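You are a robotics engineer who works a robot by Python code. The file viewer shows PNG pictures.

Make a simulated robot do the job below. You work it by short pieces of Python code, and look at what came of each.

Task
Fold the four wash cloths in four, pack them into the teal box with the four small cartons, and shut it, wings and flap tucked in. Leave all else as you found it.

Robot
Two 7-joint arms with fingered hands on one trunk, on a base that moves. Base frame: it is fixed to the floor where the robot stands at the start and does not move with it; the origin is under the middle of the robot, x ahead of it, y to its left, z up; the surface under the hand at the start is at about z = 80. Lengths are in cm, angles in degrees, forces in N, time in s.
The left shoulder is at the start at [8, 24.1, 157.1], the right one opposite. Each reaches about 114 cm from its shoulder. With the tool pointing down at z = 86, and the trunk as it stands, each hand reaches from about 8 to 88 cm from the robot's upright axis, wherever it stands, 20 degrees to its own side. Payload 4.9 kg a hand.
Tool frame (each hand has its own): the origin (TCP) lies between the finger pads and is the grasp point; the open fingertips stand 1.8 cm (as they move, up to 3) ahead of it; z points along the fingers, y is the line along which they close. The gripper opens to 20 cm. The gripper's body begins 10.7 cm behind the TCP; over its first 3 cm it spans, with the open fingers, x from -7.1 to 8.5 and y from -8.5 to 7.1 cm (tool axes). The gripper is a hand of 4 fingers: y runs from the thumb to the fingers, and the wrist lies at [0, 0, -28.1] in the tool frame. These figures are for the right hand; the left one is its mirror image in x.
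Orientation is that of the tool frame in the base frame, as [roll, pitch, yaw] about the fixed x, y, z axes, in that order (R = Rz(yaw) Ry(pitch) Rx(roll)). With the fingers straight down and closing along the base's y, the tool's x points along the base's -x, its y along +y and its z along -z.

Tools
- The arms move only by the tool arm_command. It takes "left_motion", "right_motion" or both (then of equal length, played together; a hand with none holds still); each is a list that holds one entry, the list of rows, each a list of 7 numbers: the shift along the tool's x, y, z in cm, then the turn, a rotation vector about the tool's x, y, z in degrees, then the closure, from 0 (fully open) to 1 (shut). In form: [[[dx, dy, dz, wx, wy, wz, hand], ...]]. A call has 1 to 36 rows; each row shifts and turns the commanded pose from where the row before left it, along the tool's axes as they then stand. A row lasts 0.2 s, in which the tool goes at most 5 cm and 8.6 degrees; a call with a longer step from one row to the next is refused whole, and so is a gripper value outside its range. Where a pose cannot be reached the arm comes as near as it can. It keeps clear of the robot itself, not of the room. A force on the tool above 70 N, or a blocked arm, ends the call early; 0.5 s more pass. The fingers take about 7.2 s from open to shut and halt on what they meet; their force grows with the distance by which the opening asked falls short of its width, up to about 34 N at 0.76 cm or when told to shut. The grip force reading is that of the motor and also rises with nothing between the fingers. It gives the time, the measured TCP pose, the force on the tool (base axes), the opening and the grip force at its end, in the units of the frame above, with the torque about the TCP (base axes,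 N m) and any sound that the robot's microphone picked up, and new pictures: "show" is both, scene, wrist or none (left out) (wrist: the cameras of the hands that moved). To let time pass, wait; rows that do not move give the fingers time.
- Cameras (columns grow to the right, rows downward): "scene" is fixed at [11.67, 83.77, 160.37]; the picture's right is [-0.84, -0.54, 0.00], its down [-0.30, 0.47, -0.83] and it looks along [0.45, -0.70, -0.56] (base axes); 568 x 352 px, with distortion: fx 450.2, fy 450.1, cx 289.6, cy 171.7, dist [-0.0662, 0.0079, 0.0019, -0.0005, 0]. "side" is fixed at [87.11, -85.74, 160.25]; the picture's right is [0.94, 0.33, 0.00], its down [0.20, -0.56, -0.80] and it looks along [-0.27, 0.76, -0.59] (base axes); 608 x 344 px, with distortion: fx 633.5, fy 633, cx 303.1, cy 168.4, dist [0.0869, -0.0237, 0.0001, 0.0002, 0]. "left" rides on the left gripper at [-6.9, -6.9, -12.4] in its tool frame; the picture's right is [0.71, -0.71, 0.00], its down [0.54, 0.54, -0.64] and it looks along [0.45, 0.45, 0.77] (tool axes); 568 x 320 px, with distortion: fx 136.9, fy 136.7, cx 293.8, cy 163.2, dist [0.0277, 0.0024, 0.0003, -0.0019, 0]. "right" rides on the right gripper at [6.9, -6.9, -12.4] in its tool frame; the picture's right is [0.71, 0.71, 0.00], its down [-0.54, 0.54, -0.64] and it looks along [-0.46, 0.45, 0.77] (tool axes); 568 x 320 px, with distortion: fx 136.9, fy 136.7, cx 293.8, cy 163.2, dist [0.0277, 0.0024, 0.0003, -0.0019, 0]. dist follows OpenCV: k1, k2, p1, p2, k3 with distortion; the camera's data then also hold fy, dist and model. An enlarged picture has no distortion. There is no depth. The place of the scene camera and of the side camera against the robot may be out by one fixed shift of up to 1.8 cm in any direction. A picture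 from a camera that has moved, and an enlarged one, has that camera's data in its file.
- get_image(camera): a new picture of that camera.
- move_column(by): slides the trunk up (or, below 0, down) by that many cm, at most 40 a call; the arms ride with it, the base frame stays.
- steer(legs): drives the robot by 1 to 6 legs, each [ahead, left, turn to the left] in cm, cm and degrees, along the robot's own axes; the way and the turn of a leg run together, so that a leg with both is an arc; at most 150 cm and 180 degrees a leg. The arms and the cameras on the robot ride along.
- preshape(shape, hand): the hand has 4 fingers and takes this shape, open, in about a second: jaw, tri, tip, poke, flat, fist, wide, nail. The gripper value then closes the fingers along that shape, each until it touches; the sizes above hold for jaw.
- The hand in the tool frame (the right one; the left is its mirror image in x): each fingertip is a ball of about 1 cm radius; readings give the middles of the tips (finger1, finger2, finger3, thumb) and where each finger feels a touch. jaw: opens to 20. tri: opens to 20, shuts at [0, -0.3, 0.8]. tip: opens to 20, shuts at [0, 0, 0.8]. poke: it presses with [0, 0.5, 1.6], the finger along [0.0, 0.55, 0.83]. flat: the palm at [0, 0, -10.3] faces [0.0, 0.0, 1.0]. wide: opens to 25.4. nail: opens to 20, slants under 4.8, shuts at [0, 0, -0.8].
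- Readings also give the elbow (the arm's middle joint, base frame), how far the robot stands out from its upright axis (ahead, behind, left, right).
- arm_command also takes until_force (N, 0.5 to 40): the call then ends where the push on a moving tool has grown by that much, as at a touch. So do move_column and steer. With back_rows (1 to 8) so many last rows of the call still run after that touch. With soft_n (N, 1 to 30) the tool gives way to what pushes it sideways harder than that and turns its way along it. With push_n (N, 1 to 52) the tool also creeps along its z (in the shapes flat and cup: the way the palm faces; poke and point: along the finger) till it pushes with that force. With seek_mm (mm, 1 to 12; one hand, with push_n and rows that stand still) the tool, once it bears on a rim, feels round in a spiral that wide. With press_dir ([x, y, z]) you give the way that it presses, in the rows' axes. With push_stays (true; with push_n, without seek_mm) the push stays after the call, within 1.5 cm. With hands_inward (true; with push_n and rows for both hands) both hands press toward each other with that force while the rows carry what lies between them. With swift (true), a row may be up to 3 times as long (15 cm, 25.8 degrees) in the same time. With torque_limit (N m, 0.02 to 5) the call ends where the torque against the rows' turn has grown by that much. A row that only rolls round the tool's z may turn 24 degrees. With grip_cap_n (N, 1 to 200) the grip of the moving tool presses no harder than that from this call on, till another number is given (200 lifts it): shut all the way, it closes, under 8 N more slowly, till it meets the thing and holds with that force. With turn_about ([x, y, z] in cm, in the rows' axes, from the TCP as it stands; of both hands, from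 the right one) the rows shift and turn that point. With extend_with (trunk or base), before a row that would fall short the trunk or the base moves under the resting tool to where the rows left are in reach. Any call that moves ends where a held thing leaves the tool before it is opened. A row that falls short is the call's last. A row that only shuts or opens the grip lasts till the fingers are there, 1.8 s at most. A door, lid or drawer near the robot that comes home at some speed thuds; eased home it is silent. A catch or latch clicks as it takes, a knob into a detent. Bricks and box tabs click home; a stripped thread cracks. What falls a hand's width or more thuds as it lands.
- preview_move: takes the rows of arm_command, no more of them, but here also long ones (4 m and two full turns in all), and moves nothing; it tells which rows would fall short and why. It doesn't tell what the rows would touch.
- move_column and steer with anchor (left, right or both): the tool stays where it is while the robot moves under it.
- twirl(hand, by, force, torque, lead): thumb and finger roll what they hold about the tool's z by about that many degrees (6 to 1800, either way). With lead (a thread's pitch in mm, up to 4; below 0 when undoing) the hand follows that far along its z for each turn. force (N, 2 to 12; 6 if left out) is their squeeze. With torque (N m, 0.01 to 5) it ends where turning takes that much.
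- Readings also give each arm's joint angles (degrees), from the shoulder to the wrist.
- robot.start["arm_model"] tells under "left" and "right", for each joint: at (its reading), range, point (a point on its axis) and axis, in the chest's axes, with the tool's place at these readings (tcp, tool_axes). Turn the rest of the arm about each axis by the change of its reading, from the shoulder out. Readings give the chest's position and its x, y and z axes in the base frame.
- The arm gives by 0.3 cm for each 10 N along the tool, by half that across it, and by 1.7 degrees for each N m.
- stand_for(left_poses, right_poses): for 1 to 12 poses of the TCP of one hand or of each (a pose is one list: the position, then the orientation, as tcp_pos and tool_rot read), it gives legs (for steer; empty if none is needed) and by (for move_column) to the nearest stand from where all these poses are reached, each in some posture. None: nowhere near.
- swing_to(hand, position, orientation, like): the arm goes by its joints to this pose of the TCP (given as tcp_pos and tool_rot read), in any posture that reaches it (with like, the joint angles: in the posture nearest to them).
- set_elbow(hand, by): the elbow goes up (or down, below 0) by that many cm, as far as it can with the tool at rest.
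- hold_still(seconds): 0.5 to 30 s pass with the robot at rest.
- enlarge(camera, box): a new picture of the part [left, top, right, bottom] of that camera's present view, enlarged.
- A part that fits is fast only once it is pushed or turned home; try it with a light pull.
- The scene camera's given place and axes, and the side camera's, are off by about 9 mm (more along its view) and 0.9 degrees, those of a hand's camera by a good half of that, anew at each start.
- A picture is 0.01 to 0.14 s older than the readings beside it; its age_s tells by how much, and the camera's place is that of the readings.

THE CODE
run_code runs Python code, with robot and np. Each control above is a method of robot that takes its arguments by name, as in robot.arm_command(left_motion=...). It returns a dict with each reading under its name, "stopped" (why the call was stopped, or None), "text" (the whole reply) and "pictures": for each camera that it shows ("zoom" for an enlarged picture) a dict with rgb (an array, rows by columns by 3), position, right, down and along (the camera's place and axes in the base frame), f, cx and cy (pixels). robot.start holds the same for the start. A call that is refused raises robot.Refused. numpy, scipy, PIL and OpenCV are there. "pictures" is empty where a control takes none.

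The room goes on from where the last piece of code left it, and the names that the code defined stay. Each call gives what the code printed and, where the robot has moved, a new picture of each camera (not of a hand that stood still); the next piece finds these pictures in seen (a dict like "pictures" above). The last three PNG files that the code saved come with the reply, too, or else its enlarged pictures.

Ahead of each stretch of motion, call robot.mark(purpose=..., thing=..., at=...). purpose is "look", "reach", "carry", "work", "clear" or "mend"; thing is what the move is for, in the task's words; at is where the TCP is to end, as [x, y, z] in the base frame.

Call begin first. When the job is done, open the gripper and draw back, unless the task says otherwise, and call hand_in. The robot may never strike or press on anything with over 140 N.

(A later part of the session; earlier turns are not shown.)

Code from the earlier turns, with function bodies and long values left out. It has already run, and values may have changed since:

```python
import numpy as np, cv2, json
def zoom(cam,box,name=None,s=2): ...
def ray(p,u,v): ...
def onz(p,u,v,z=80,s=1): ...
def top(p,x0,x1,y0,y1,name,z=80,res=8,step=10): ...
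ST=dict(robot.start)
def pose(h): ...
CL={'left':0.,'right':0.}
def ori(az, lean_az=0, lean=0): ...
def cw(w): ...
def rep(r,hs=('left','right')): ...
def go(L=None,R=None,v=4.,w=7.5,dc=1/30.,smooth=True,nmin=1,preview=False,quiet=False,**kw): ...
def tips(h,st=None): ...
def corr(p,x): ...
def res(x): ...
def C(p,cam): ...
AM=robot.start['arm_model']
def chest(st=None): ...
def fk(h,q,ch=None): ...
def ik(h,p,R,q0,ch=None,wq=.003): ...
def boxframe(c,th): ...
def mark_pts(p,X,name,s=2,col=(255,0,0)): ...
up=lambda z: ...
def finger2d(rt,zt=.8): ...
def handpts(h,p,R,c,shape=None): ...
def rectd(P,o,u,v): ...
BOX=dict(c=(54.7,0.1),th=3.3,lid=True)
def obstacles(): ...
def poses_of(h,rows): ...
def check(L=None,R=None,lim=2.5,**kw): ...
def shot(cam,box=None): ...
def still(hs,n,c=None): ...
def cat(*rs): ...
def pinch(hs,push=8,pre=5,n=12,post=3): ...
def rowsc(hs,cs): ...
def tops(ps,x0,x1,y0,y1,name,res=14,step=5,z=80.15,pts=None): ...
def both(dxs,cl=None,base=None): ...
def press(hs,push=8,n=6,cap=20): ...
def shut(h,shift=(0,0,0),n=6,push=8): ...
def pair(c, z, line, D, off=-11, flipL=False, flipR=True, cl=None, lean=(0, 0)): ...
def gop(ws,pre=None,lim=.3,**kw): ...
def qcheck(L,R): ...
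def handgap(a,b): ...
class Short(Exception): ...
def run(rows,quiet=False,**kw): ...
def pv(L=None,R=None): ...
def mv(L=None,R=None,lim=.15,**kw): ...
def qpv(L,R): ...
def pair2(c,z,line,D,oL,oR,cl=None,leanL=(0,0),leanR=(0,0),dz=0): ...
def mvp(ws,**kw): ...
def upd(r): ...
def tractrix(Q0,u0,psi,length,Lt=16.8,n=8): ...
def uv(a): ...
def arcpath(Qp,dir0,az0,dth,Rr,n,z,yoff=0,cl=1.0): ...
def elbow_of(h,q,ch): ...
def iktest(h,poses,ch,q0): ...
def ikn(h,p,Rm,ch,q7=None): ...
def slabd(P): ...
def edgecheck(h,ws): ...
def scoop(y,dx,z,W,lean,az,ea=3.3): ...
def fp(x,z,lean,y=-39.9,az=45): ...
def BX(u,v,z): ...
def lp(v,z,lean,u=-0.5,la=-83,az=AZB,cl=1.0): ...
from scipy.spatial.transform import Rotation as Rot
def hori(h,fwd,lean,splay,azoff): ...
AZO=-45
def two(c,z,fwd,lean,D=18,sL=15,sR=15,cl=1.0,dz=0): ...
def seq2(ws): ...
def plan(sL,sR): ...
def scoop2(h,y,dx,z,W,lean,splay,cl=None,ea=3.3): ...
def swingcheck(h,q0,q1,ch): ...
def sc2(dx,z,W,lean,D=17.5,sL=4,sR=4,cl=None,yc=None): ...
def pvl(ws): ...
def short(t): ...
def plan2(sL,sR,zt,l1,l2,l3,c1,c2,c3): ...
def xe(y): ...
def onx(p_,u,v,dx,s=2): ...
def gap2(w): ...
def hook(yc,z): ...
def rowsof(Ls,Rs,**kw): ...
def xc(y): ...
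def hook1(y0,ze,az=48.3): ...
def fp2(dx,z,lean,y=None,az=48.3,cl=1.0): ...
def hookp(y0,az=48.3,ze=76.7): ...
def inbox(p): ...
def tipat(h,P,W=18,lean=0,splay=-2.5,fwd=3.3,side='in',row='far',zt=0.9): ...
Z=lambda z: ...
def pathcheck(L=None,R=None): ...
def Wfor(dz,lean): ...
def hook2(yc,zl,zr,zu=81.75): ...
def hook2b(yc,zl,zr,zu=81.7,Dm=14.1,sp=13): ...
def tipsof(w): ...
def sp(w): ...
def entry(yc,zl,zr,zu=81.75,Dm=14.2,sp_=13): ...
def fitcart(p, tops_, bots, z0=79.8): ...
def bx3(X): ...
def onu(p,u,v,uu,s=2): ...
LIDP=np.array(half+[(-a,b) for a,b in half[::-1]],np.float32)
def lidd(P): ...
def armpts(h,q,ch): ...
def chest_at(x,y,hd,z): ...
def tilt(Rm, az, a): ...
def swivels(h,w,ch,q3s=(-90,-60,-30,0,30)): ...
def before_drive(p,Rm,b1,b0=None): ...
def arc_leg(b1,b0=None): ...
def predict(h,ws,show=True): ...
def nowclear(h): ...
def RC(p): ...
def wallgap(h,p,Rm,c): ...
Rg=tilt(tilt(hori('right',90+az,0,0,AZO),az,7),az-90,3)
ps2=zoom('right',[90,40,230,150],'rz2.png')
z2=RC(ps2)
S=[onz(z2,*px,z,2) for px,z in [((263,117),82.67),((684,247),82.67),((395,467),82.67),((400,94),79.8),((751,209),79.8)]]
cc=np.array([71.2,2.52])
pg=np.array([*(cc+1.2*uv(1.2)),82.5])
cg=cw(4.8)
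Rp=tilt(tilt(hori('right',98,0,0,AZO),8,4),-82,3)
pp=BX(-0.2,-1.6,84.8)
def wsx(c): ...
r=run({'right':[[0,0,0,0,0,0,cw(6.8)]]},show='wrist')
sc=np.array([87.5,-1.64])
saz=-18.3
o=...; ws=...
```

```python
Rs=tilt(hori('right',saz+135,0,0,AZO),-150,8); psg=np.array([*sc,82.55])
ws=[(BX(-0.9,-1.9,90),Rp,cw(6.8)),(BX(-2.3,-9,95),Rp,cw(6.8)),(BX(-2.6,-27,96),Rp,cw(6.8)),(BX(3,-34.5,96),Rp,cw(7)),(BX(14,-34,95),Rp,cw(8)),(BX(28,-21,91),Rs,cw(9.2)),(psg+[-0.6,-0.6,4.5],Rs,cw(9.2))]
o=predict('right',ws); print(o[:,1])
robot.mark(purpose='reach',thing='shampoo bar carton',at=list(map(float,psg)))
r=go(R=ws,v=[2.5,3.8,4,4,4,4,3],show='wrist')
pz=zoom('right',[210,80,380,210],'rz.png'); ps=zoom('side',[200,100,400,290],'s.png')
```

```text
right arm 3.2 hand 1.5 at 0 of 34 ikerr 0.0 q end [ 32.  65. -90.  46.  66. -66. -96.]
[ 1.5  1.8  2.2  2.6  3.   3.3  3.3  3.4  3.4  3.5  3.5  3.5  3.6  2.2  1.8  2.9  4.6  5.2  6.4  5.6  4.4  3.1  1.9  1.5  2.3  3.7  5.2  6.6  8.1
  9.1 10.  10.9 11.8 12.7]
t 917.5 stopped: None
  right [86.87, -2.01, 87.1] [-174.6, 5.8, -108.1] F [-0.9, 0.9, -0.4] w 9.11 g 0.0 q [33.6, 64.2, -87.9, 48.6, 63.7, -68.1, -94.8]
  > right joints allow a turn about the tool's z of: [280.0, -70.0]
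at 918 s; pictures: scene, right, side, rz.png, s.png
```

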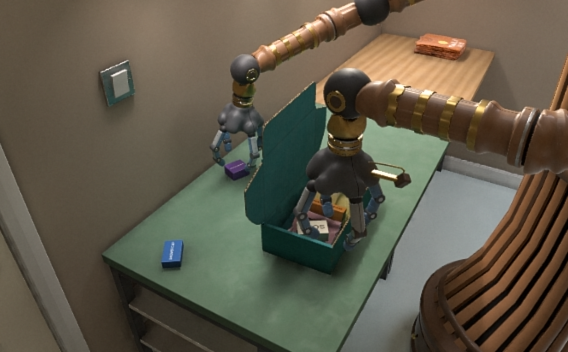

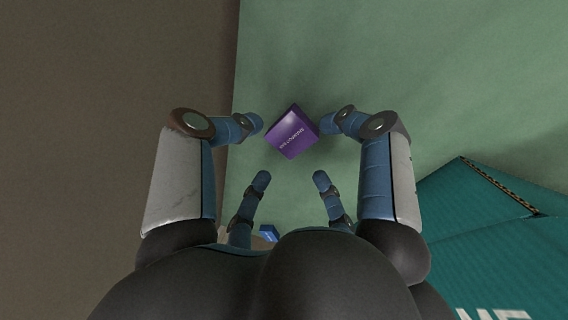

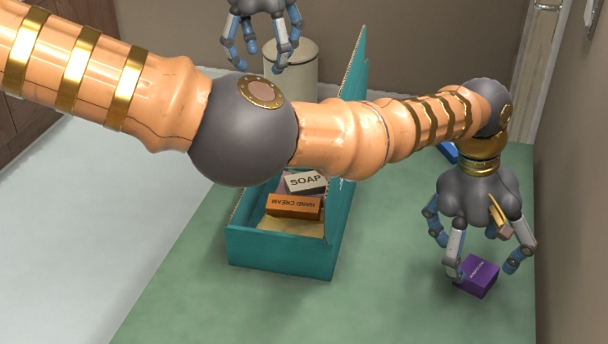

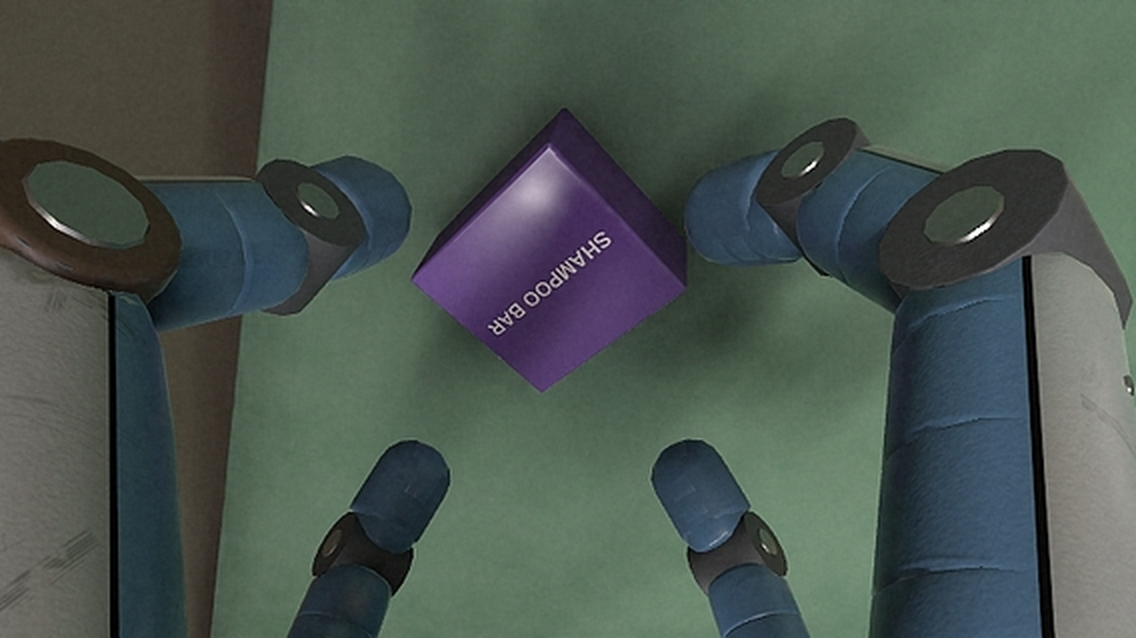

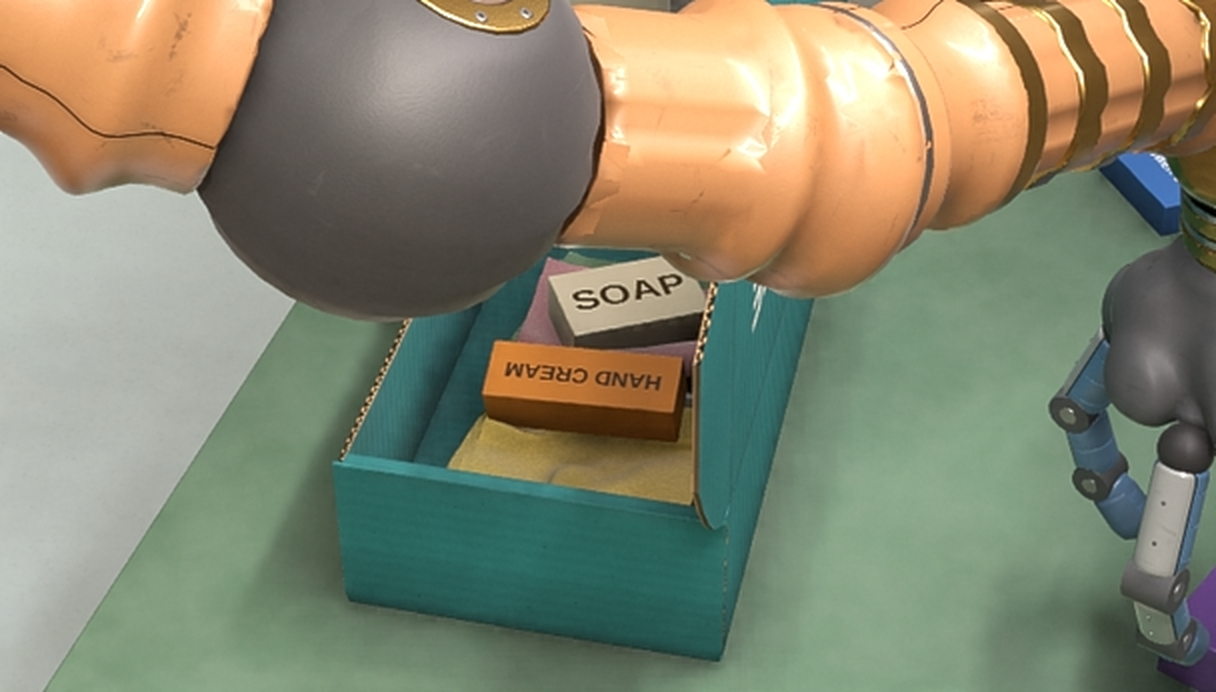

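```python
zc=RC(pz)
S=np.array([onz(zc,*px,82.67,2) for px in [(549,141),(686,287),(541,392),(412,279)]]); print(np.round(S,2),S.mean(0))
sc=S.mean(0)[:2]; 
ztool=Rs.apply([0,0,1]); psg=np.array([*(sc-0.8*ztool[:2]),82.6])
ws=[(psg+[-0.2,-0.1,1.8],Rs,cw(9.0)),(psg,Rs,cw(8.6))]
print(pv(R=ws))
if np.linalg.norm(sc-[87.5,-1.64])<1:
    r=go(R=ws,v=1.6)
    if r['stopped'] is None:
        r=run({'right':[[0,0,0,0,0,0,1.0]]*2},grip_cap_n=10,show='wrist'); CL['right']=1.0
        print(np.round(tips('right'),1))
for u,v,l1,l2 in ((2.0,-7.6,8,0),(2.0,-7.6,8,5),(2.0,-7.6,10,7),(2.3,-7.8,12,8),(1.6,-7.6,8,6)):
    Rq=tilt(tilt(hori('right',98,0,0,AZO),188,l1),98,l2); print(u,v,l1,l2,wallgap('right',BX(u,v,84.5),Rq,cw(7.2)))
```

```text
[[89.3  -5.34 82.67]
 [84.22 -3.69 82.67]
 [85.99  1.85 82.67]
 [91.04  0.15 82.67]] [87.64 -1.76 82.67]
True
t 919.3 stopped: None
  right [87.6, -1.8, 82.55] [-174.6, 5.8, -107.6] F [1.1, -0.1, 0.9] w 8.36 g 0.0 q [27.7, 62.5, -87.4, 36.2, 66.5, -62.5, -101.2]
  > right joints allow a turn about the tool's z of: [280.0, -70.0]
t 921.0 stopped: None
  right [87.6, -1.83, 82.55] [-174.6, 5.8, -107.6] F [1.0, -0.3, 0.6] w 4.93 g 10.0 q [27.7, 62.5, -87.4, 36.2, 66.5, -62.5, -101.3]
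  > right_touch: [[3.03, 0.07, 0.9], [-0.07, 2.88, 0.94], [-2.98, 0.05, 0.71], [-0.01, -2.58, 0.78]]
  > right joints allow a turn about the tool's z of: [280.0, -70.0]
[[86.5 -5.3 81.4]
 [84.3 -0.7 81.5]
 [88.8  1.7 82.1]
 [90.9 -2.8 82.1]]
2.0 -7.6 8 0 {'front': 2.5, 'right': -0.9, 'left': 14.3, 'lid': 0.1, 'back': 0.4}
2.0 -7.6 8 5 {'front': 2.5, 'right': -0.4, 'left': 13.8, 'lid': 0.1, 'back': 0.3}
2.0 -7.6 10 7 {'front': 2.4, 'right': -0.3, 'left': 13.6, 'lid': 0.3, 'back': 0.5}
2.3 -7.8 12 8 {'front': 2.5, 'right': -0.5, 'left': 13.7, 'lid': 0.3, 'back': 0.4}
1.6 -7.6 8 6 {'front': 2.1, 'right': -0.3, 'left': 13.7, 'lid': 0.5, 'back': 0.6}
at 921 s; pictures: scene, right, side
```

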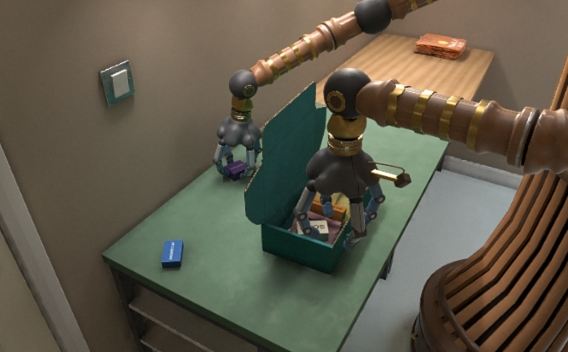

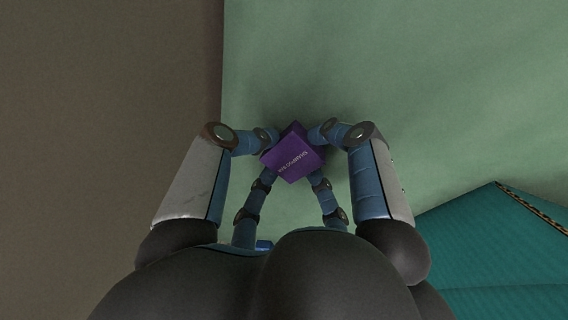

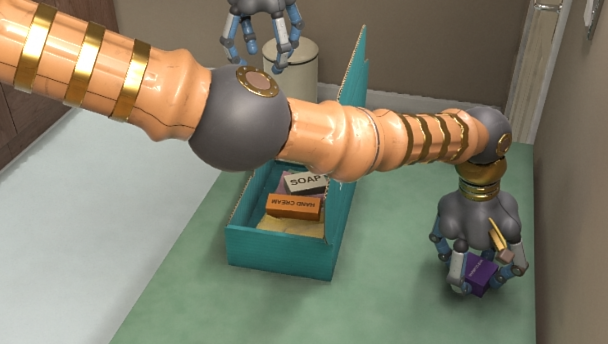

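```python
Rq=tilt(tilt(hori('right',98,0,0,AZO),188,8),98,8)
pp=BX(1.5,-7.2,84.8); print(wallgap('right',pp,Rq,cw(7.0)))
def wsx(c): return [(psg+[-0.8,-0.8,4],Rs,c),(BX(27,-21,92),Rs,c),(BX(14,-34.5,95.5),Rq,c),(BX(4,-34.5,96),Rq,c),(BX(-2,-27,96),Rq,c),(BX(-1.5,-12,94.5),Rq,c),(BX(0,-7.2,91),Rq,c),(BX(1.0,-7.0,88),Rq,c)]
CL['right']=cw(5.7); o=predict('right',wsx(cw(5.7))); print(o[:,1]); CL['right']=1.0
robot.mark(purpose='carry',thing='shampoo bar carton',at=list(map(float,pp)))
if o[:,1].min()>0.9 and pv(R=wsx(1.0)):
    r=go(R=wsx(1.0),v=[2.2,4,4,4,4,4,3,2.0],show='wrist')
    pz=zoom('right',[200,70,380,230],'rz.png'); ps=zoom('side',[200,100,400,290],'s.png')
```

```text
{'front': 2.1, 'right': 0.5, 'left': 13.2, 'lid': 0.6, 'back': 0.8}
right arm 6.5 hand 0.9 at 11 of 32 ikerr 0.0 q end [ 34.  54. -94.  90.  47. -95. -38.]
[13.1 12.4 11.4 10.4  9.4  8.4  7.2  5.7  4.1  2.6  1.3  0.9  2.   3.6  4.9  5.7  4.5  3.7  2.4  1.5  2.3  3.9  4.2  4.1  4.   3.9  3.8  3.7  3.3
  2.7  2.   1.2]
at 921 s; pictures: none, as the robot has not moved
```

```python
def wsx(c): return [(psg+[-0.8,-0.8,4],Rs,c),(BX(28,-23,92),Rs,c),(BX(16,-36,95.5),Rq,c),(BX(4,-35.5,96),Rq,c),(BX(-2.3,-28,96),Rq,c),(BX(-1.5,-12,94.5),Rq,c),(BX(0,-7.2,91),Rq,c),(BX(1.0,-7.0,88),Rq,c)]
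CL['right']=cw(5.7); o=predict('right',wsx(cw(5.7))); print(o[:,1]); CL['right']=1.0
if o[:,1].min()>1.0 and pv(R=wsx(1.0)):
    r=go(R=wsx(1.0),v=[2.2,4,4,4,4,4,3,2.0],show='wrist')
    pz=zoom('right',[200,70,380,230],'rz.png'); ps=zoom('side',[200,100,400,290],'s.png')
```

```text
right arm 6.5 hand 1.2 at 33 of 34 ikerr 0.0 q end [ 34.  54. -94.  90.  47. -96. -38.]
[13.1 12.5 11.8 11.1 10.4  9.7  9.   7.7  6.3  4.9  3.7  3.2  3.5  4.5  5.4  5.9  7.1  5.8  4.9  3.9  2.5  2.3  3.5  4.5  4.3  4.2  4.1  4.   3.9
  3.7  3.2  2.6  2.   1.2]
t 927.0 stopped: None
  right [55.44, -2.86, 87.95] [-168.8, 0.2, -126.5] F [-0.9, 0.1, -0.9] w 4.96 g 9.6 q [34.4, 58.7, -99.3, 91.2, 51.5, -91.8, -33.8]
  > right_touch: [[3.03, -0.04, 0.86], [-0.05, 2.92, 0.96], [-2.98, 0.02, 0.69], [0.04, -2.56, 0.81]]
  > right joints allow a turn about the tool's z of: [240.0, -150.0]
at 927 s; pictures: scene, right, side, rz.png, s.png
```

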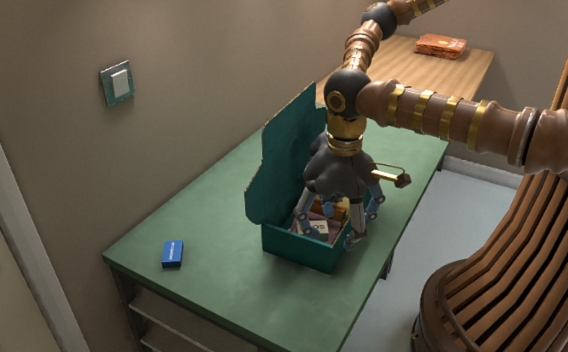

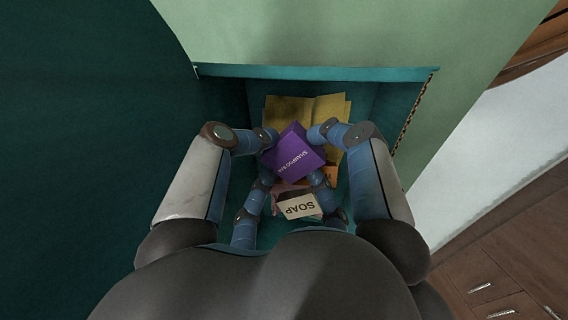

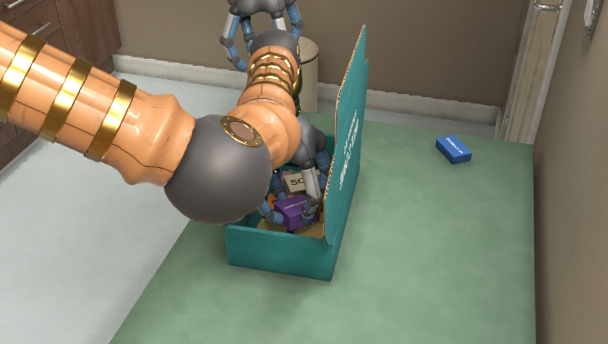

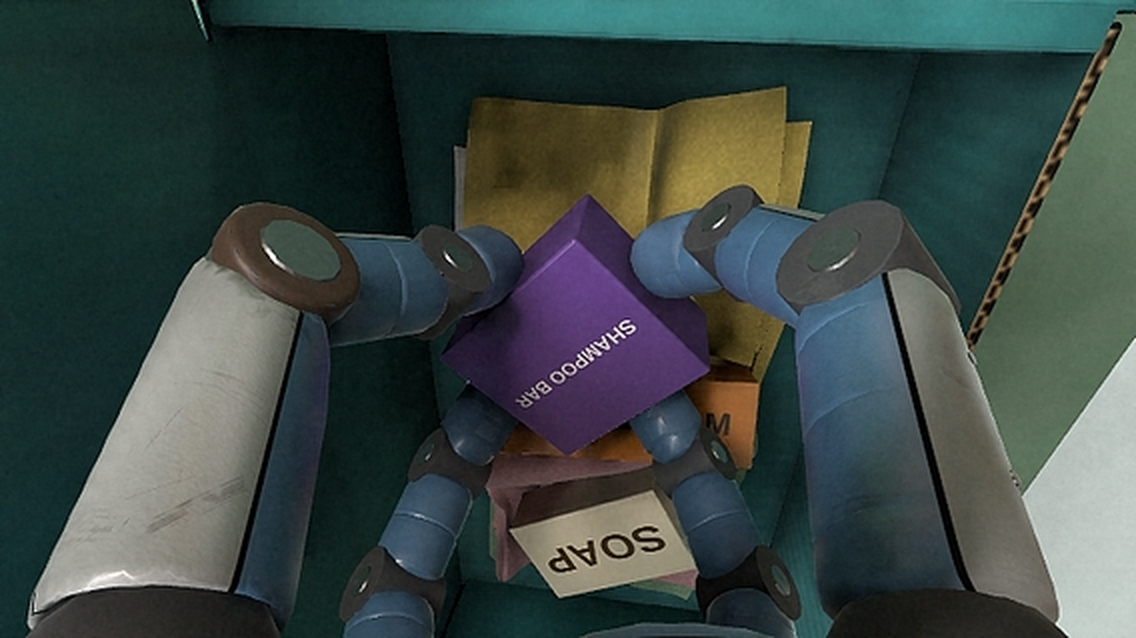

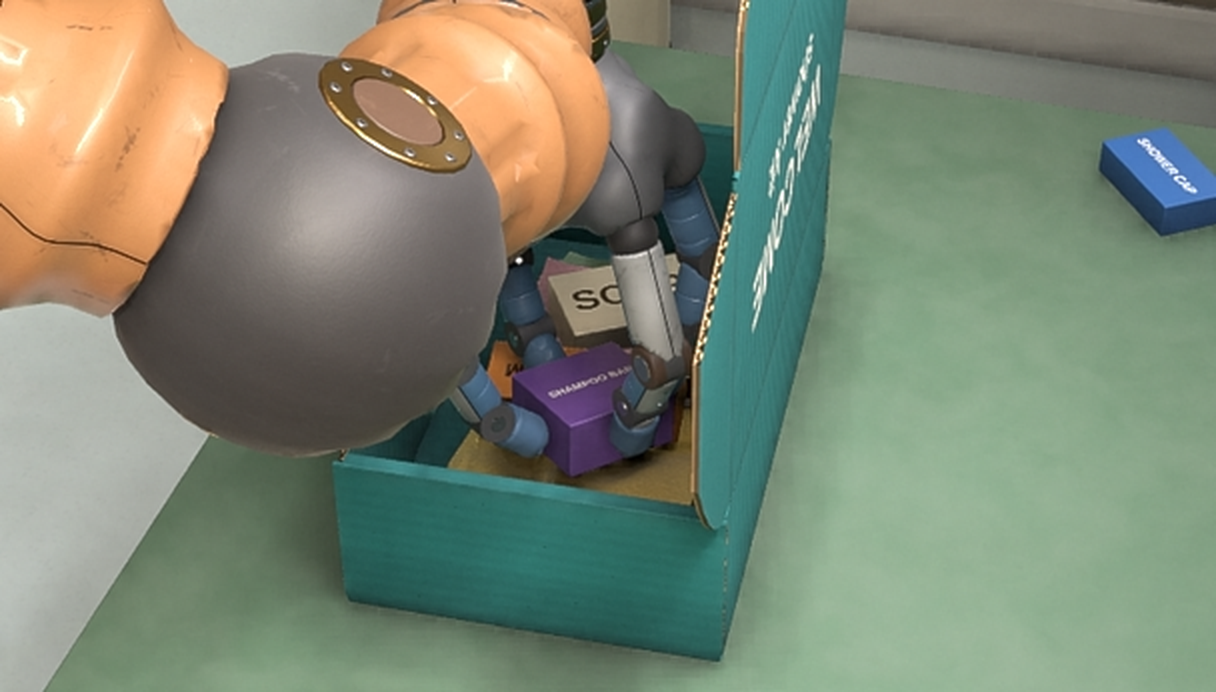

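```python
zc=RC(pz)
for n,px,z in [('cream top near',(759,381),84.3),('cream top far',(752,467),84.3),('cream bot near',(752,366),81.5),('cream far +u',(505,452),84.3),('rim',(212,28),89),('rim2',(1098,52),89)]:
    print(n,inbox(onz(zc,*px,z,2)))
p_,R_=pose('right')
# shampoo corners in the tool frame from its grasp
Sg=np.array([[*a[:2],z] for a in S for z in (79.8,82.67)]); St=Rs.inv().apply(Sg-np.array([87.6,-1.83,82.55]))
for a in pp+Rq.apply(St): print(inbox(a),round(a[2],1))
```

```text
cream top near [-5.2 -4.4]
cream top far [-5.8 -0.4]
cream bot near [-5.6 -3.3]
cream far +u [4.2 0.2]
rim [  8.6 -14.7]
rim2 [ -8.4 -14.7]
[  1.4 -11.5] 82.7
[  1.4 -11. ] 85.5
[-2.4 -7.7] 82.1
[-2.4 -7.3] 84.9
[ 1.7 -3.6] 81.5
[ 1.7 -3.2] 84.3
[ 5.5 -7.4] 82.0
[ 5.5 -7. ] 84.9
at 927 s; pictures: none, as the robot has not moved
```

```python
pp=BX(1.6,-7.55,84.7); print(wallgap('right',pp,Rq,cw(6.8)))
r=go(R=[(BX(1.5,-7.55,86.5),Rq,1.0),(pp,Rq,1.0)],v=0.9)
robot.mark(purpose='clear',thing='shampoo bar carton',at=list(map(float,BX(-1,-7,94))))
r=run({'right':[[0,0,0,0,0,0,cw(6.8)]]},show='wrist'); CL['right']=cw(6.8)
pz=zoom('right',[200,70,380,230],'rz.png')
```

```text
{'front': 2.2, 'right': 0.1, 'left': 13.5, 'lid': 0.5, 'back': 0.6}
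t 928.4 stopped: None
  right [56.18, -3.4, 84.93] [-168.8, 0.0, -126.5] F [0.6, -2.3, 4.6] w 5.0 g 9.6 q [34.6, 57.0, -100.5, 88.0, 50.0, -89.1, -35.7]
  > right_touch: [[2.95, 0.07, 0.86], [0.01, 2.81, 0.92], [-2.94, -0.12, 0.74], [-0.02, -2.74, 0.8]]
  > right joints allow a turn about the tool's z of: [240.0, -150.0]
t 930.7 stopped: None
  right [56.17, -3.41, 84.96] [-169.3, -0.1, -126.4] F [-0.3, -2.6, 2.2] w 7.0 g 0.0 q [34.9, 56.9, -100.4, 88.2, 50.2, -88.9, -36.0]
  > right_touch: [-, [-0.55, 7.17, -0.44], -, -]
  > right joints allow a turn about the tool's z of: [240.0, -150.0]
at 931 s; pictures: scene, right, side, rz.png
```

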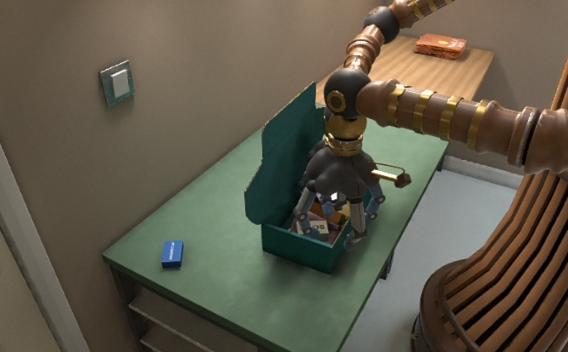

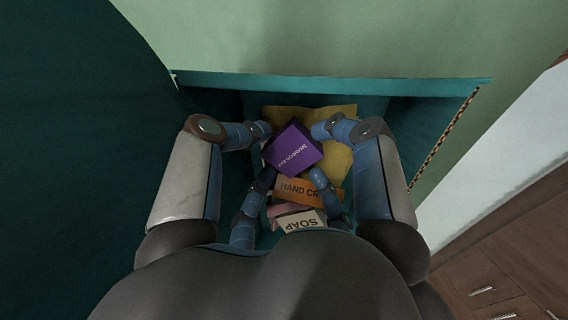

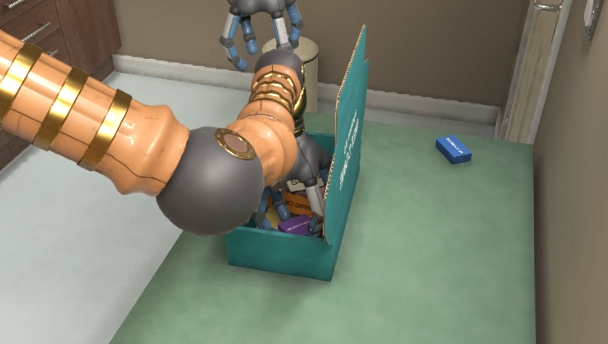

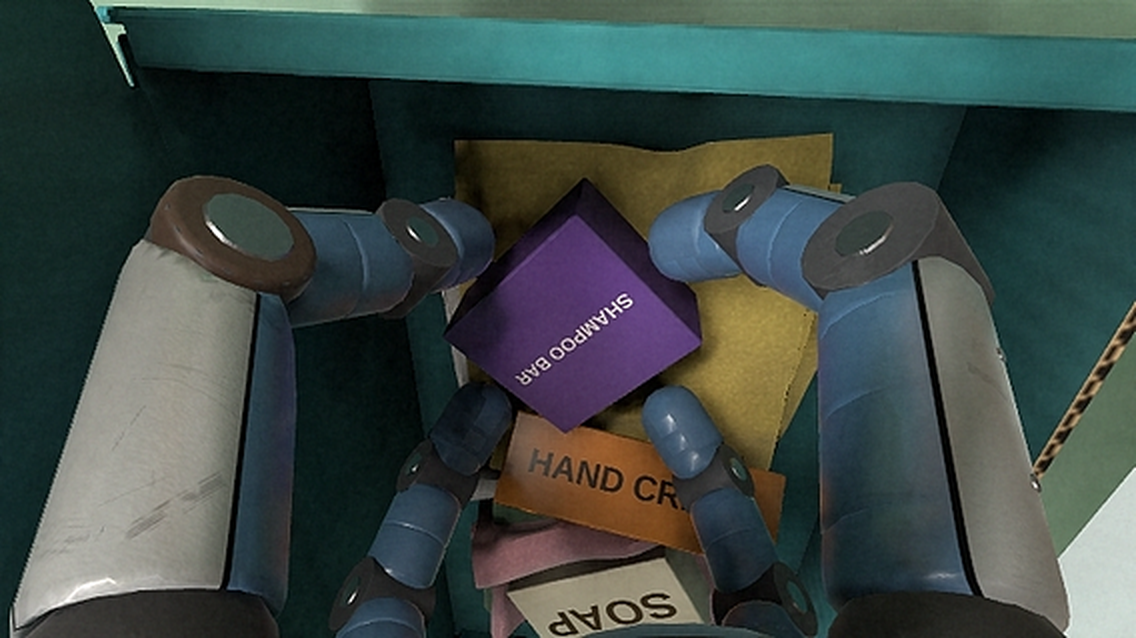

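```python
print(LIDP.reshape(-1,2).tolist()); print(AM['right']['range'],AM['left']['range'])
print(ST['robot x, y, heading'],ST['chest position'],ST['stands out'],ST['trunk travel left (down, up)'])
```

```text
[[0.0, 80.0], [15.5, 80.0], [15.5, 89.30000305175781], [18.799999237060547, 91.4000015258789], [20.799999237060547, 93.69999694824219], [22.5, 96.80000305175781], [22.5, 103.30000305175781], [14.5, 106.5], [13.699999809265137, 106.80000305175781], [13.699999809265137, 114.0], [12.0, 114.80000305175781], [0.0, 114.80000305175781], [0.0, 114.80000305175781], [-12.0, 114.80000305175781], [-13.699999809265137, 114.0], [-13.699999809265137, 106.80000305175781], [-14.5, 106.5], [-22.5, 103.30000305175781], [-22.5, 96.80000305175781], [-20.799999237060547, 93.69999694824219], [-18.799999237060547, 91.4000015258789], [-15.5, 89.30000305175781], [-15.5, 80.0], [0.0, 80.0]]
[[-107.0, 107.0], [-66.0, 124.0], [-147.0, 147.0], [2.0, 147.0], [-164.0, 164.0], [-115.0, 115.0], [-172.0, 172.0]] [[-107.0, 107.0], [-66.0, 124.0], [-147.0, 147.0], [2.0, 147.0], [-164.0, 164.0], [-115.0, 115.0], [-172.0, 172.0]]
[1.97, -41.86, 47.8] [2.14, -41.64, 147.06] [84.0, 30.0, 55.0, 50.0] [-48.8, 35.2]
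at 931 s; pictures: none, as the robot has not moved
```

```python
def lidframe(al,box=None):
    b=box or BOX; U=np.array([*uv(b['th']),0]); V=np.array([*uv(b['th']+90),0]); Z=np.array([0,0,1.]); s,c=np.sin(np.radians(al)),np.cos(np.radians(al))
    H=np.array([*(np.array(b['c'])+9.2*uv(b['th'])),89.0])
    return H,-c*U+s*Z,-s*U-c*Z,V   # hinge, a (along panel), n (inward normal), V
def toolR(h,z,c):
    z=z/np.linalg.norm(z); c=c-z*(c@z); c=c/np.linalg.norm(c); k=np.cross(z,c)
    x,y=((c+k),(k-c)) if h=='right' else ((k-c),(-c-k))
    return Rot.from_matrix(np.stack([x/2**.5,y/2**.5,z],1))
def wingpose(h,phi,al=90,d=5.8,a=12.5,beta=45,cam='t',back=0,lead=0):
    H,A,N,V=lidframe(al); s=1 if h=='left' else -1; f=np.radians(phi); g=np.radians(phi+lead); b=np.radians(beta)
    e=np.cos(f)*s*V+np.sin(f)*N; P=H+s*14.1*V+a*A+d*e
    e=np.cos(g)*s*V+np.sin(g)*N; m=np.sin(g)*s*V-np.cos(g)*N
    z=-(np.cos(b)*A+np.sin(b)*e); t=np.sin(b)*A-np.cos(b)*e
    c={'t':t,'-t':-t,'m':m,'-m':-m}[cam]
    return P-(0.8+back)*z,toolR(h,z,c)
def solve(h,p,Rm,ch,seeds=None):
    s=1; best=None
    for q0 in seeds or ([30,55,-80,70,60,-70,-40],[30,55,-50,70,50,-50,60],[20,40,-30,80,30,-40,-100]):
        q,e,el=ik(h,p,Rm,np.array(q0,float),ch)
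        if best is None or e<best[1]-0.05: best=(q,e)
    return best
for D in (53,60):
    b=np.array(BOX['c'])-D*uv(8); ch=chest_at(b[0],b[1],8,147)
    for cam in ('t','m','-m','-t'):
        q=solve('left',*wingpose('left',0,cam=cam),ch)[0]; out=[]
        for phi in range(0,126,5):
            q,e,el=ik('left',*wingpose('left',phi,cam=cam),q,ch)
            if phi in (0,45,90,125): out.append((phi,np.round(q).astype(int).tolist(),round(e,1)))
        print(D,cam,out)
    print('cap',[ (np.round(a[0]).astype(int).tolist(),round(a[1],1)) for a in [solve('left',np.array([77.3,35.3,81.9]),ori(z_),ch) for z_ in (-51,39)]])
```

```text
53 t [(0, [65, 35, -69, 99, 78, -95, 68], np.float64(0.0)), (45, [87, -14, -65, 129, 29, -103, 78], np.float64(0.0)), (90, [73, -51, -58, 137, -14, -65, 94], np.float64(0.0)), (125, [77, -66, -67, 123, -67, -41, 149], np.float64(0.0))]
53 m [(0, [47, 102, -141, 99, 0, 32, -74], np.float64(0.0)), (45, [64, 93, -133, 129, 9, -24, -64], np.float64(0.0)), (90, [57, 64, -124, 137, 4, -88, -45], np.float64(0.0)), (125, [27, 69, -115, 123, 27, -115, -2], np.float64(0.0))]
53 -m [(0, [68, 42, -78, 99, 84, -88, -21], np.float64(0.0)), (45, [107, 24, -109, 129, 46, -78, 20], np.float64(0.0)), (90, [106, 21, -137, 137, -11, -84, 79], np.float64(0.0)), (125, [104, -1, -141, 123, -44, -102, 99], np.float64(0.0))]
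53 -t [(0, [69, 44, -81, 99, 86, -85, -111], np.float64(0.0)), (45, [105, 27, -109, 129, 47, -75, -68], np.float64(0.0)), (90, [106, 21, -137, 137, -11, -84, -11], np.float64(0.0)), (125, [104, -1, -141, 123, -44, -102, 9], np.float64(0.0))]
cap [([28, 57, -81, 47, 59, -74, -38], np.float64(0.0)), ([27, 52, -69, 47, 49, -78, 49], np.float64(0.0))]
60 t [(0, [55, 43, -66, 87, 83, -89, 65], np.float64(0.0)), (45, [81, 13, -78, 120, 42, -85, 101], np.float64(0.0)), (90, [75, -31, -71, 129, -17, -72, 115], np.float64(0.0)), (125, [83, -50, -81, 115, -65, -56, 156], np.float64(0.0))]
60 m [(0, [42, 99, -139, 87, -1, 39, -70], np.float64(0.0)), (45, [57, 96, -132, 120, 10, -18, -59], np.float64(0.0)), (90, [49, 74, -121, 129, 12, -80, -37], np.float64(0.0)), (125, [31, 60, -105, 115, 17, -113, -21], np.float64(0.0))]
60 -m [(0, [57, 45, -70, 87, 86, -87, -25], np.float64(0.0)), (45, [85, 19, -85, 120, 45, -81, 16], np.float64(0.0)), (90, [103, 10, -124, 129, -9, -82, 68], np.float64(0.0)), (125, [101, -12, -128, 115, -47, -92, 90], np.float64(0.0))]
60 -t [(0, [57, 46, -72, 87, 87, -85, -115], np.float64(0.0)), (45, [85, 22, -88, 120, 46, -79, -72], np.float64(0.0)), (90, [102, 10, -123, 129, -9, -82, -22], np.float64(0.0)), (125, [100, -12, -127, 115, -47, -92, 0], np.float64(0.0))]
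cap [([8, 62, -65, 11, 60, -66, -56], np.float64(1.5)), ([7, 61, -50, 11, 46, -67, 33], np.float64(1.5))]
at 931 s; pictures: none, as the robot has not moved
```

```python
bB=[*(np.array(BOX['c'])-55*uv(8)),8.0]; b0=ST['robot x, y, heading']; leg=arc_leg(bB); print(bB,leg)
def along_leg(b0,leg,n=12):
    out=[]; x,y,h=b0
    for i in range(n+1):
        s=i/n; th=leg[2]*s; a=np.radians(b0[2]+th/2); k=np.sinc(np.radians(th)/2/np.pi)*s
        out.append([b0[0]+k*(leg[0]*np.cos(a)-leg[1]*np.sin(a)),b0[1]+k*(leg[0]*np.sin(a)+leg[1]*np.cos(a)),b0[2]+th])
    return out
Lb=(BX(14,38,98),ori(-51)); Rb=(BX(-4,-36,101),hori('right',68,0,0,AZO))
L0=before_drive(*Lb,bB); R0=before_drive(*Rb,bB); print(L0[0],inbox(L0[0]),R0[0],inbox(R0[0]))
qL=ik('left',*L0,np.array(ST['left_joint angles'],float),chest()); qR=ik('right',*R0,np.array(ST['right_joint angles'],float),chest()); print(np.round(qL[0]),qL[1],np.round(qR[0]),qR[1])
for b in along_leg(b0,leg):
    ch=chest_at(*b,147); o=[]
    for h,q,c in (('left',qL[0],cw(10)),('right',qR[0],cw(6.8))):
        p,Rm,_=fk(h,q,ch); o+=[inbox(p).tolist(),round(float(lidd(handpts(h,p,Rm,c)).min()),1),round(float(lidd(armpts(h,q,ch)).min()),1)]
    print(np.round(b,1),o)
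```

```text
[np.float64(-0.9577669464952834), np.float64(-3.73360523753363), 8.0] [15.5640543532229, 35.77982283201563, -39.8]
[20.17 34.78 98.  ] [-28.7  35.2] [ 62.9  -28.26 101.  ] [  4.8 -33.2]
[ 59.  69. -95.  91.  69. -85. -25.] 0.000597585865308145 [  78.   69. -103.  123.   66.  -90.  -58.] 0.0013872207676855898
[  2.  -41.9  47.8] [[-28.4, 35.4], 29.1, 40.8, [5.1, -32.9], 3.0, 20.7]
[  0.7 -38.9  44.5] [[-25.1, 36.8], 26.4, 38.7, [4.5, -33.4], 3.6, 21.1]
[ -0.4 -35.8  41.2] [[-21.6, 37.9], 23.8, 36.7, [3.8, -33.9], 4.3, 21.6]
[ -1.3 -32.7  37.8] [[-18.1, 38.9], 21.2, 34.7, [3.1, -34.3], 5.0, 22.1]
[ -2.  -29.5  34.5] [[-14.5, 39.6], 18.6, 32.8, [2.5, -34.6], 5.6, 22.5]
[ -2.5 -26.3  31.2] [[-10.9, 40.2], 16.2, 31.0, [1.7, -35.0], 6.3, 22.9]
[ -2.8 -23.1  27.9] [[-7.3, 40.5], 13.9, 29.2, [1.0, -35.2], 7.0, 23.4]
[ -3.  -19.8  24.6] [[-3.6, 40.6], 11.9, 27.6, [0.3, -35.5], 7.6, 23.8]
[ -3.  -16.6  21.3] [[0.0, 40.5], 10.4, 26.3, [-0.5, -35.7], 8.3, 24.2]
[ -2.7 -13.3  18. ] [[3.7, 40.2], 9.4, 25.3, [-1.3, -35.8], 9.0, 24.5]
[ -2.3 -10.1  14.6] [[7.3, 39.7], 9.1, 24.5, [-2.1, -35.9], 9.6, 24.9]
[-1.7 -6.9 11.3] [[10.8, 38.9], 9.6, 23.8, [-2.8, -36.0], 10.3, 25.3]
[-1.  -3.7  8. ] [[14.4, 38.0], 9.7, 23.4, [-3.6, -36.0], 11.0, 25.6]
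at 931 s; pictures: none, as the robot has not moved
```

```python
Rb=(BX(-6,-38,101),hori('right',68,0,0,AZO)); R0=before_drive(*Rb,bB)
pl,Rl=pose('left'); c7=cw(6.8)
Rw=[(BX(1.3,-7.6,87),Rq,c7),(BX(0,-7.8,92),Rq,c7),(BX(-2.3,-13,96.5),Rq,c7),(BX(-2.8,-28,100),R0[1],c7),(R0[0],R0[1],c7)]
Lw=[(pl,Rl,cw(8)),(pl+0.1*(L0[0]-pl),Rl,cw(8.2)),(pl+0.3*(L0[0]-pl),Rl,cw(8.6)),(pl+0.75*(L0[0]-pl),L0[1],cw(9.6)),(L0[0],L0[1],cw(10))]
o=predict('right',Rw); print(o[:,1]); o2=predict('left',Lw)
if pv(L=Lw,R=Rw):
    robot.mark(purpose='clear',thing='shampoo bar carton',at=list(map(float,R0[0])))
    r=go(L=Lw,R=Rw,v=[1.5,3,4,4,4])
    ps=zoom('side',[200,100,400,290],'s.png'); pc=zoom('scene',[230,70,400,290],'c.png')
```

```text
right arm 6.0 hand 0.9 at 0 of 17 ikerr 0.0 q end [  82.   70. -104.  125.   65.  -90.  -60.]
[0.9 1.5 2.1 2.9 3.7 4.4 4.2 4.1 4.5 5.  5.1 5.3 4.6 3.5 3.2 4.  5.5]
left arm 25.3 hand 15.3 at 0 of 10 ikerr 0.0 q end [ 59.  69. -95.  91.  69. -85. -25.]
t 934.5 stopped: None
  left [20.18, 34.67, 98.08] [-179.8, -0.3, 78.8] F [0.7, 0.5, -1.0] w 9.83 g 0.1 q [59.3, 69.3, -95.4, 92.0, 68.6, -85.6, -24.5]
  right [62.87, -30.88, 101.03] [-179.4, 0.0, -117.2] F [-0.2, 1.0, 0.1] w 6.83 g 0.1 q [81.6, 71.1, -105.5, 125.8, 65.1, -89.3, -57.9]
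  > left joints allow a turn about the tool's z of: [150.0, -220.0]
  > right joints allow a turn about the tool's z of: [240.0, -120.0]
at 935 s; pictures: scene, right, left, side, s.png, c.png
```

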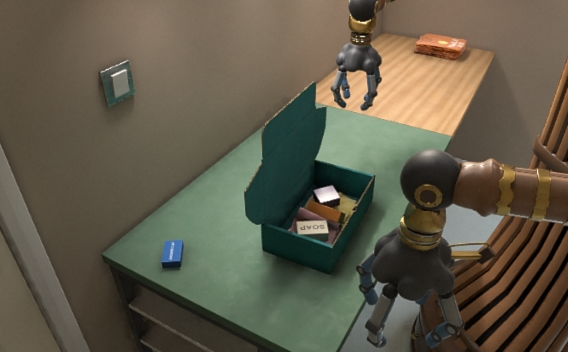

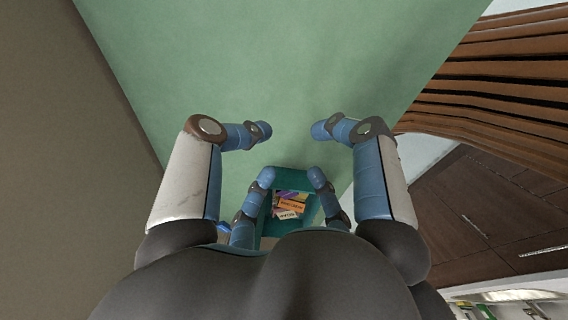

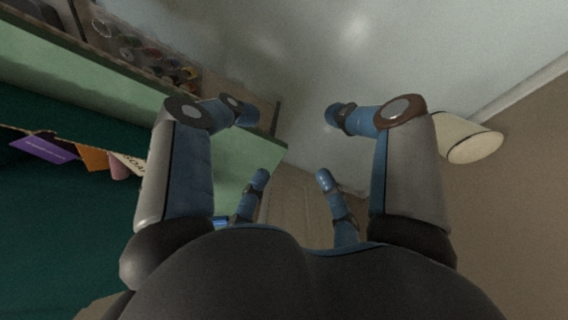

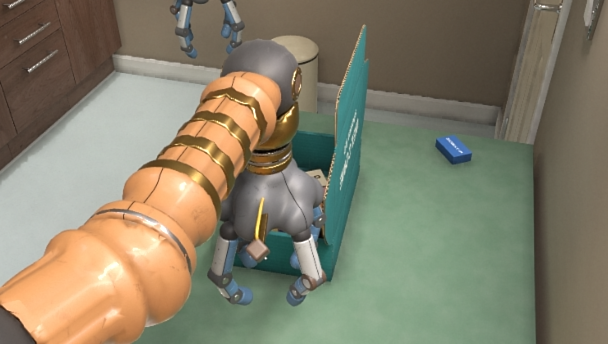

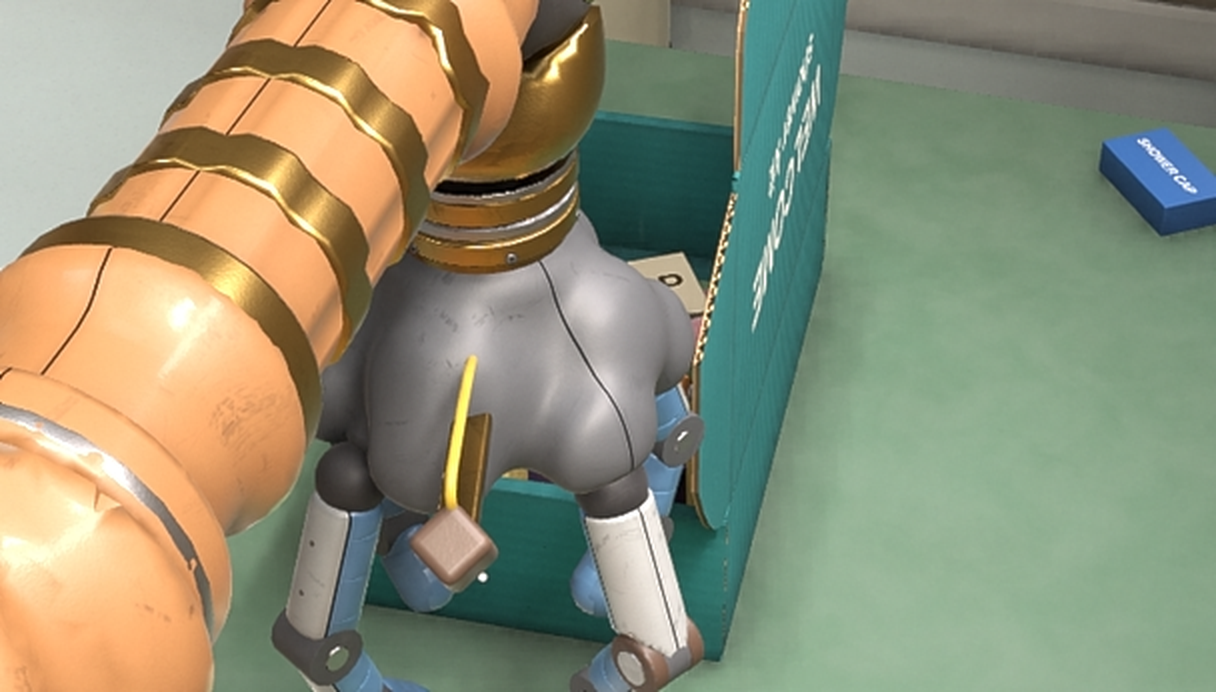

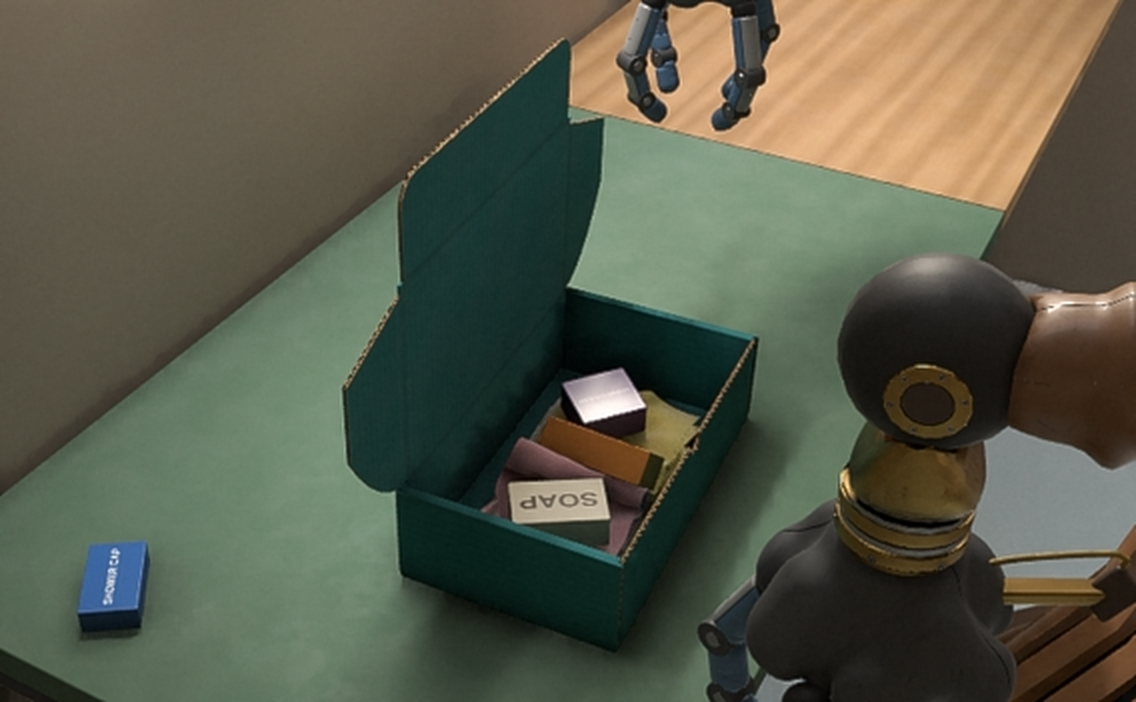

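```python
pc=zoom('scene',[280,165,370,255],'c.png'); pz=zoom('right',[255,160,335,240],'rz.png')
```

```text
at 935 s; pictures: c.png, rz.png
```

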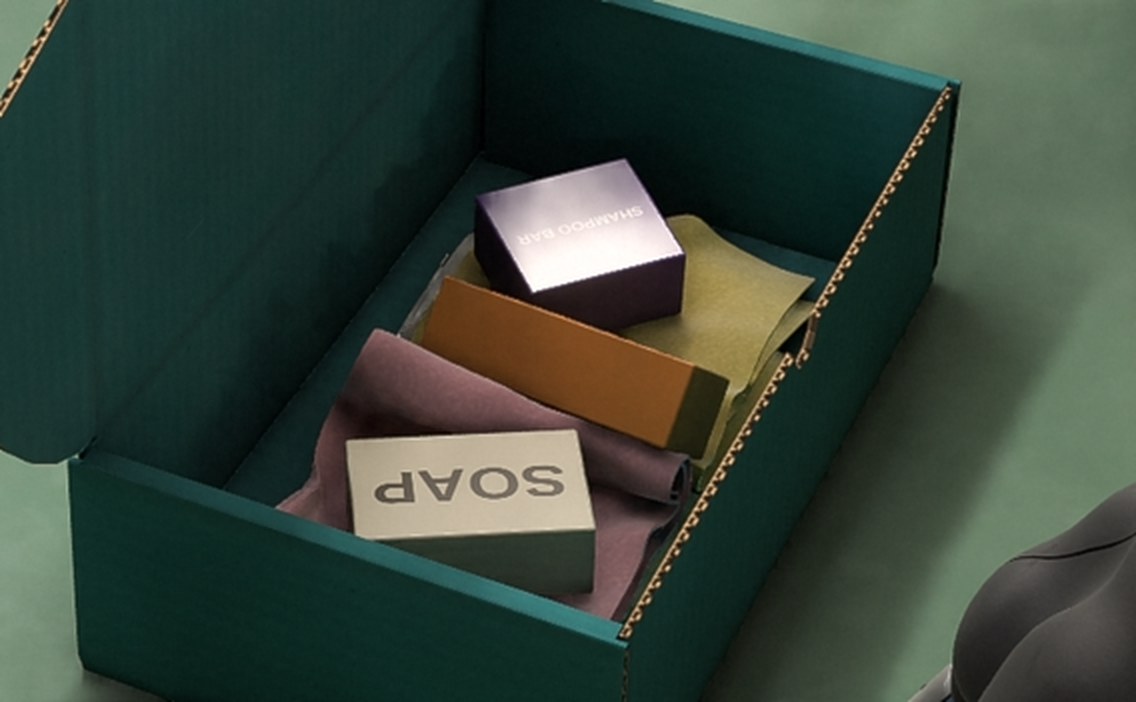

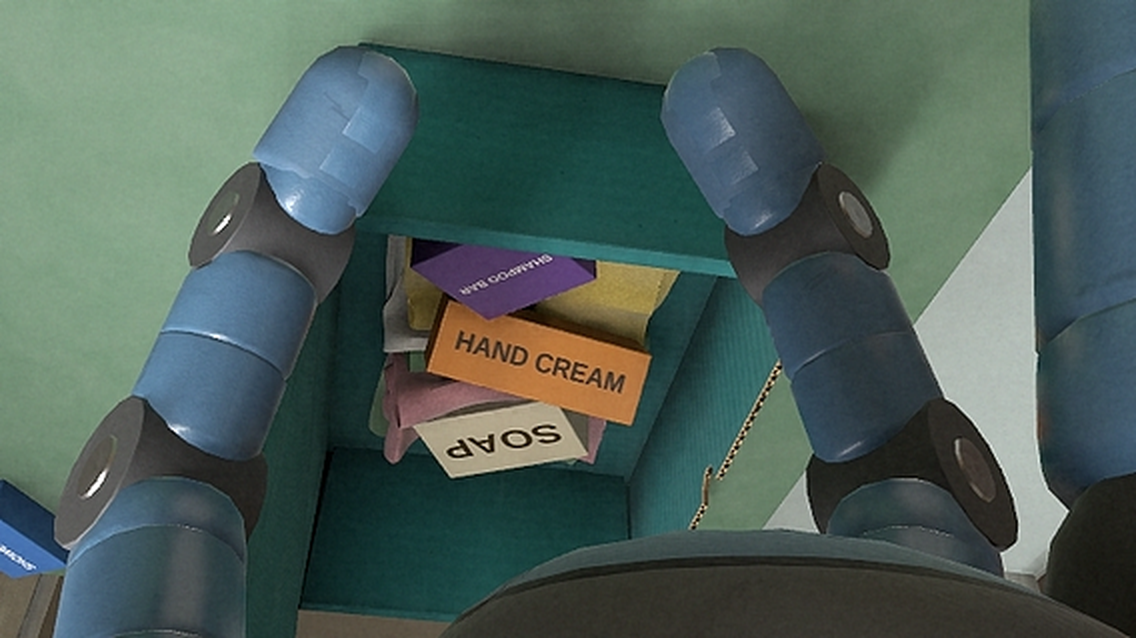

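```python
cs=C(pc,'scene'); zc=RC(pz)
def tri2(p1,a,p2,b):
    o1,d1=ray(p1,(a[0]+.5)/2-.5,(a[1]+.5)/2-.5); o2,d2=ray(p2,(b[0]+.5)/2-.5,(b[1]+.5)/2-.5)
    t=np.linalg.lstsq(np.c_[d1,-d2],o2-o1,rcond=None)[0]; A,B=o1+t[0]*d1,o2+t[1]*d2; return (A+B)/2,np.linalg.norm(A-B)
def uvz(P): return [*map(float,inbox(P)),round(float(P[2]),1)]
for n,a,b in [('cream +v +u',(447,277),(428,370)),('cream +v -u',(697,366),(632,425)),('cream -v -u',(729,379),(651,356)),('soap +v +u',(354,537),(451,478)),('soap +v -u',(595,530),(587,455)),('soap -v -u',(579,430),(540,404)),('shampoo +v',(531,291),(489,319)),('shampoo -u',(685,254),(596,280)),('shampoo +u',(475,194),(413,266)),('rim LB',(90,452),(301,608)),('rim RB in',(572,0),(0,0))][:-1]:
    P,e=tri2(cs,a,zc,b); print(n,uvz(P),round(e,1))
```

```text
cream +v +u [4.4, -2.4, 85.9] 1.2
cream +v -u [-5.2, -0.9, 86.6] 1.1
cream -v -u [-5.6, -3.2, 84.4] 1.1
soap +v +u [2.3, 9.6, 84.5] 1.6
soap +v -u [-4.4, 5.8, 84.5] 1.3
soap -v -u [-1.7, 1.5, 84.4] 0.4
shampoo +v [2.1, -4.6, 84.5] 1.2
shampoo -u [-2.0, -8.6, 84.8] 1.0
shampoo +u [5.8, -8.3, 85.0] 1.3
rim LB [8.9, 14.7, 89.5] 1.6
at 935 s; pictures: none, as the robot has not moved
```

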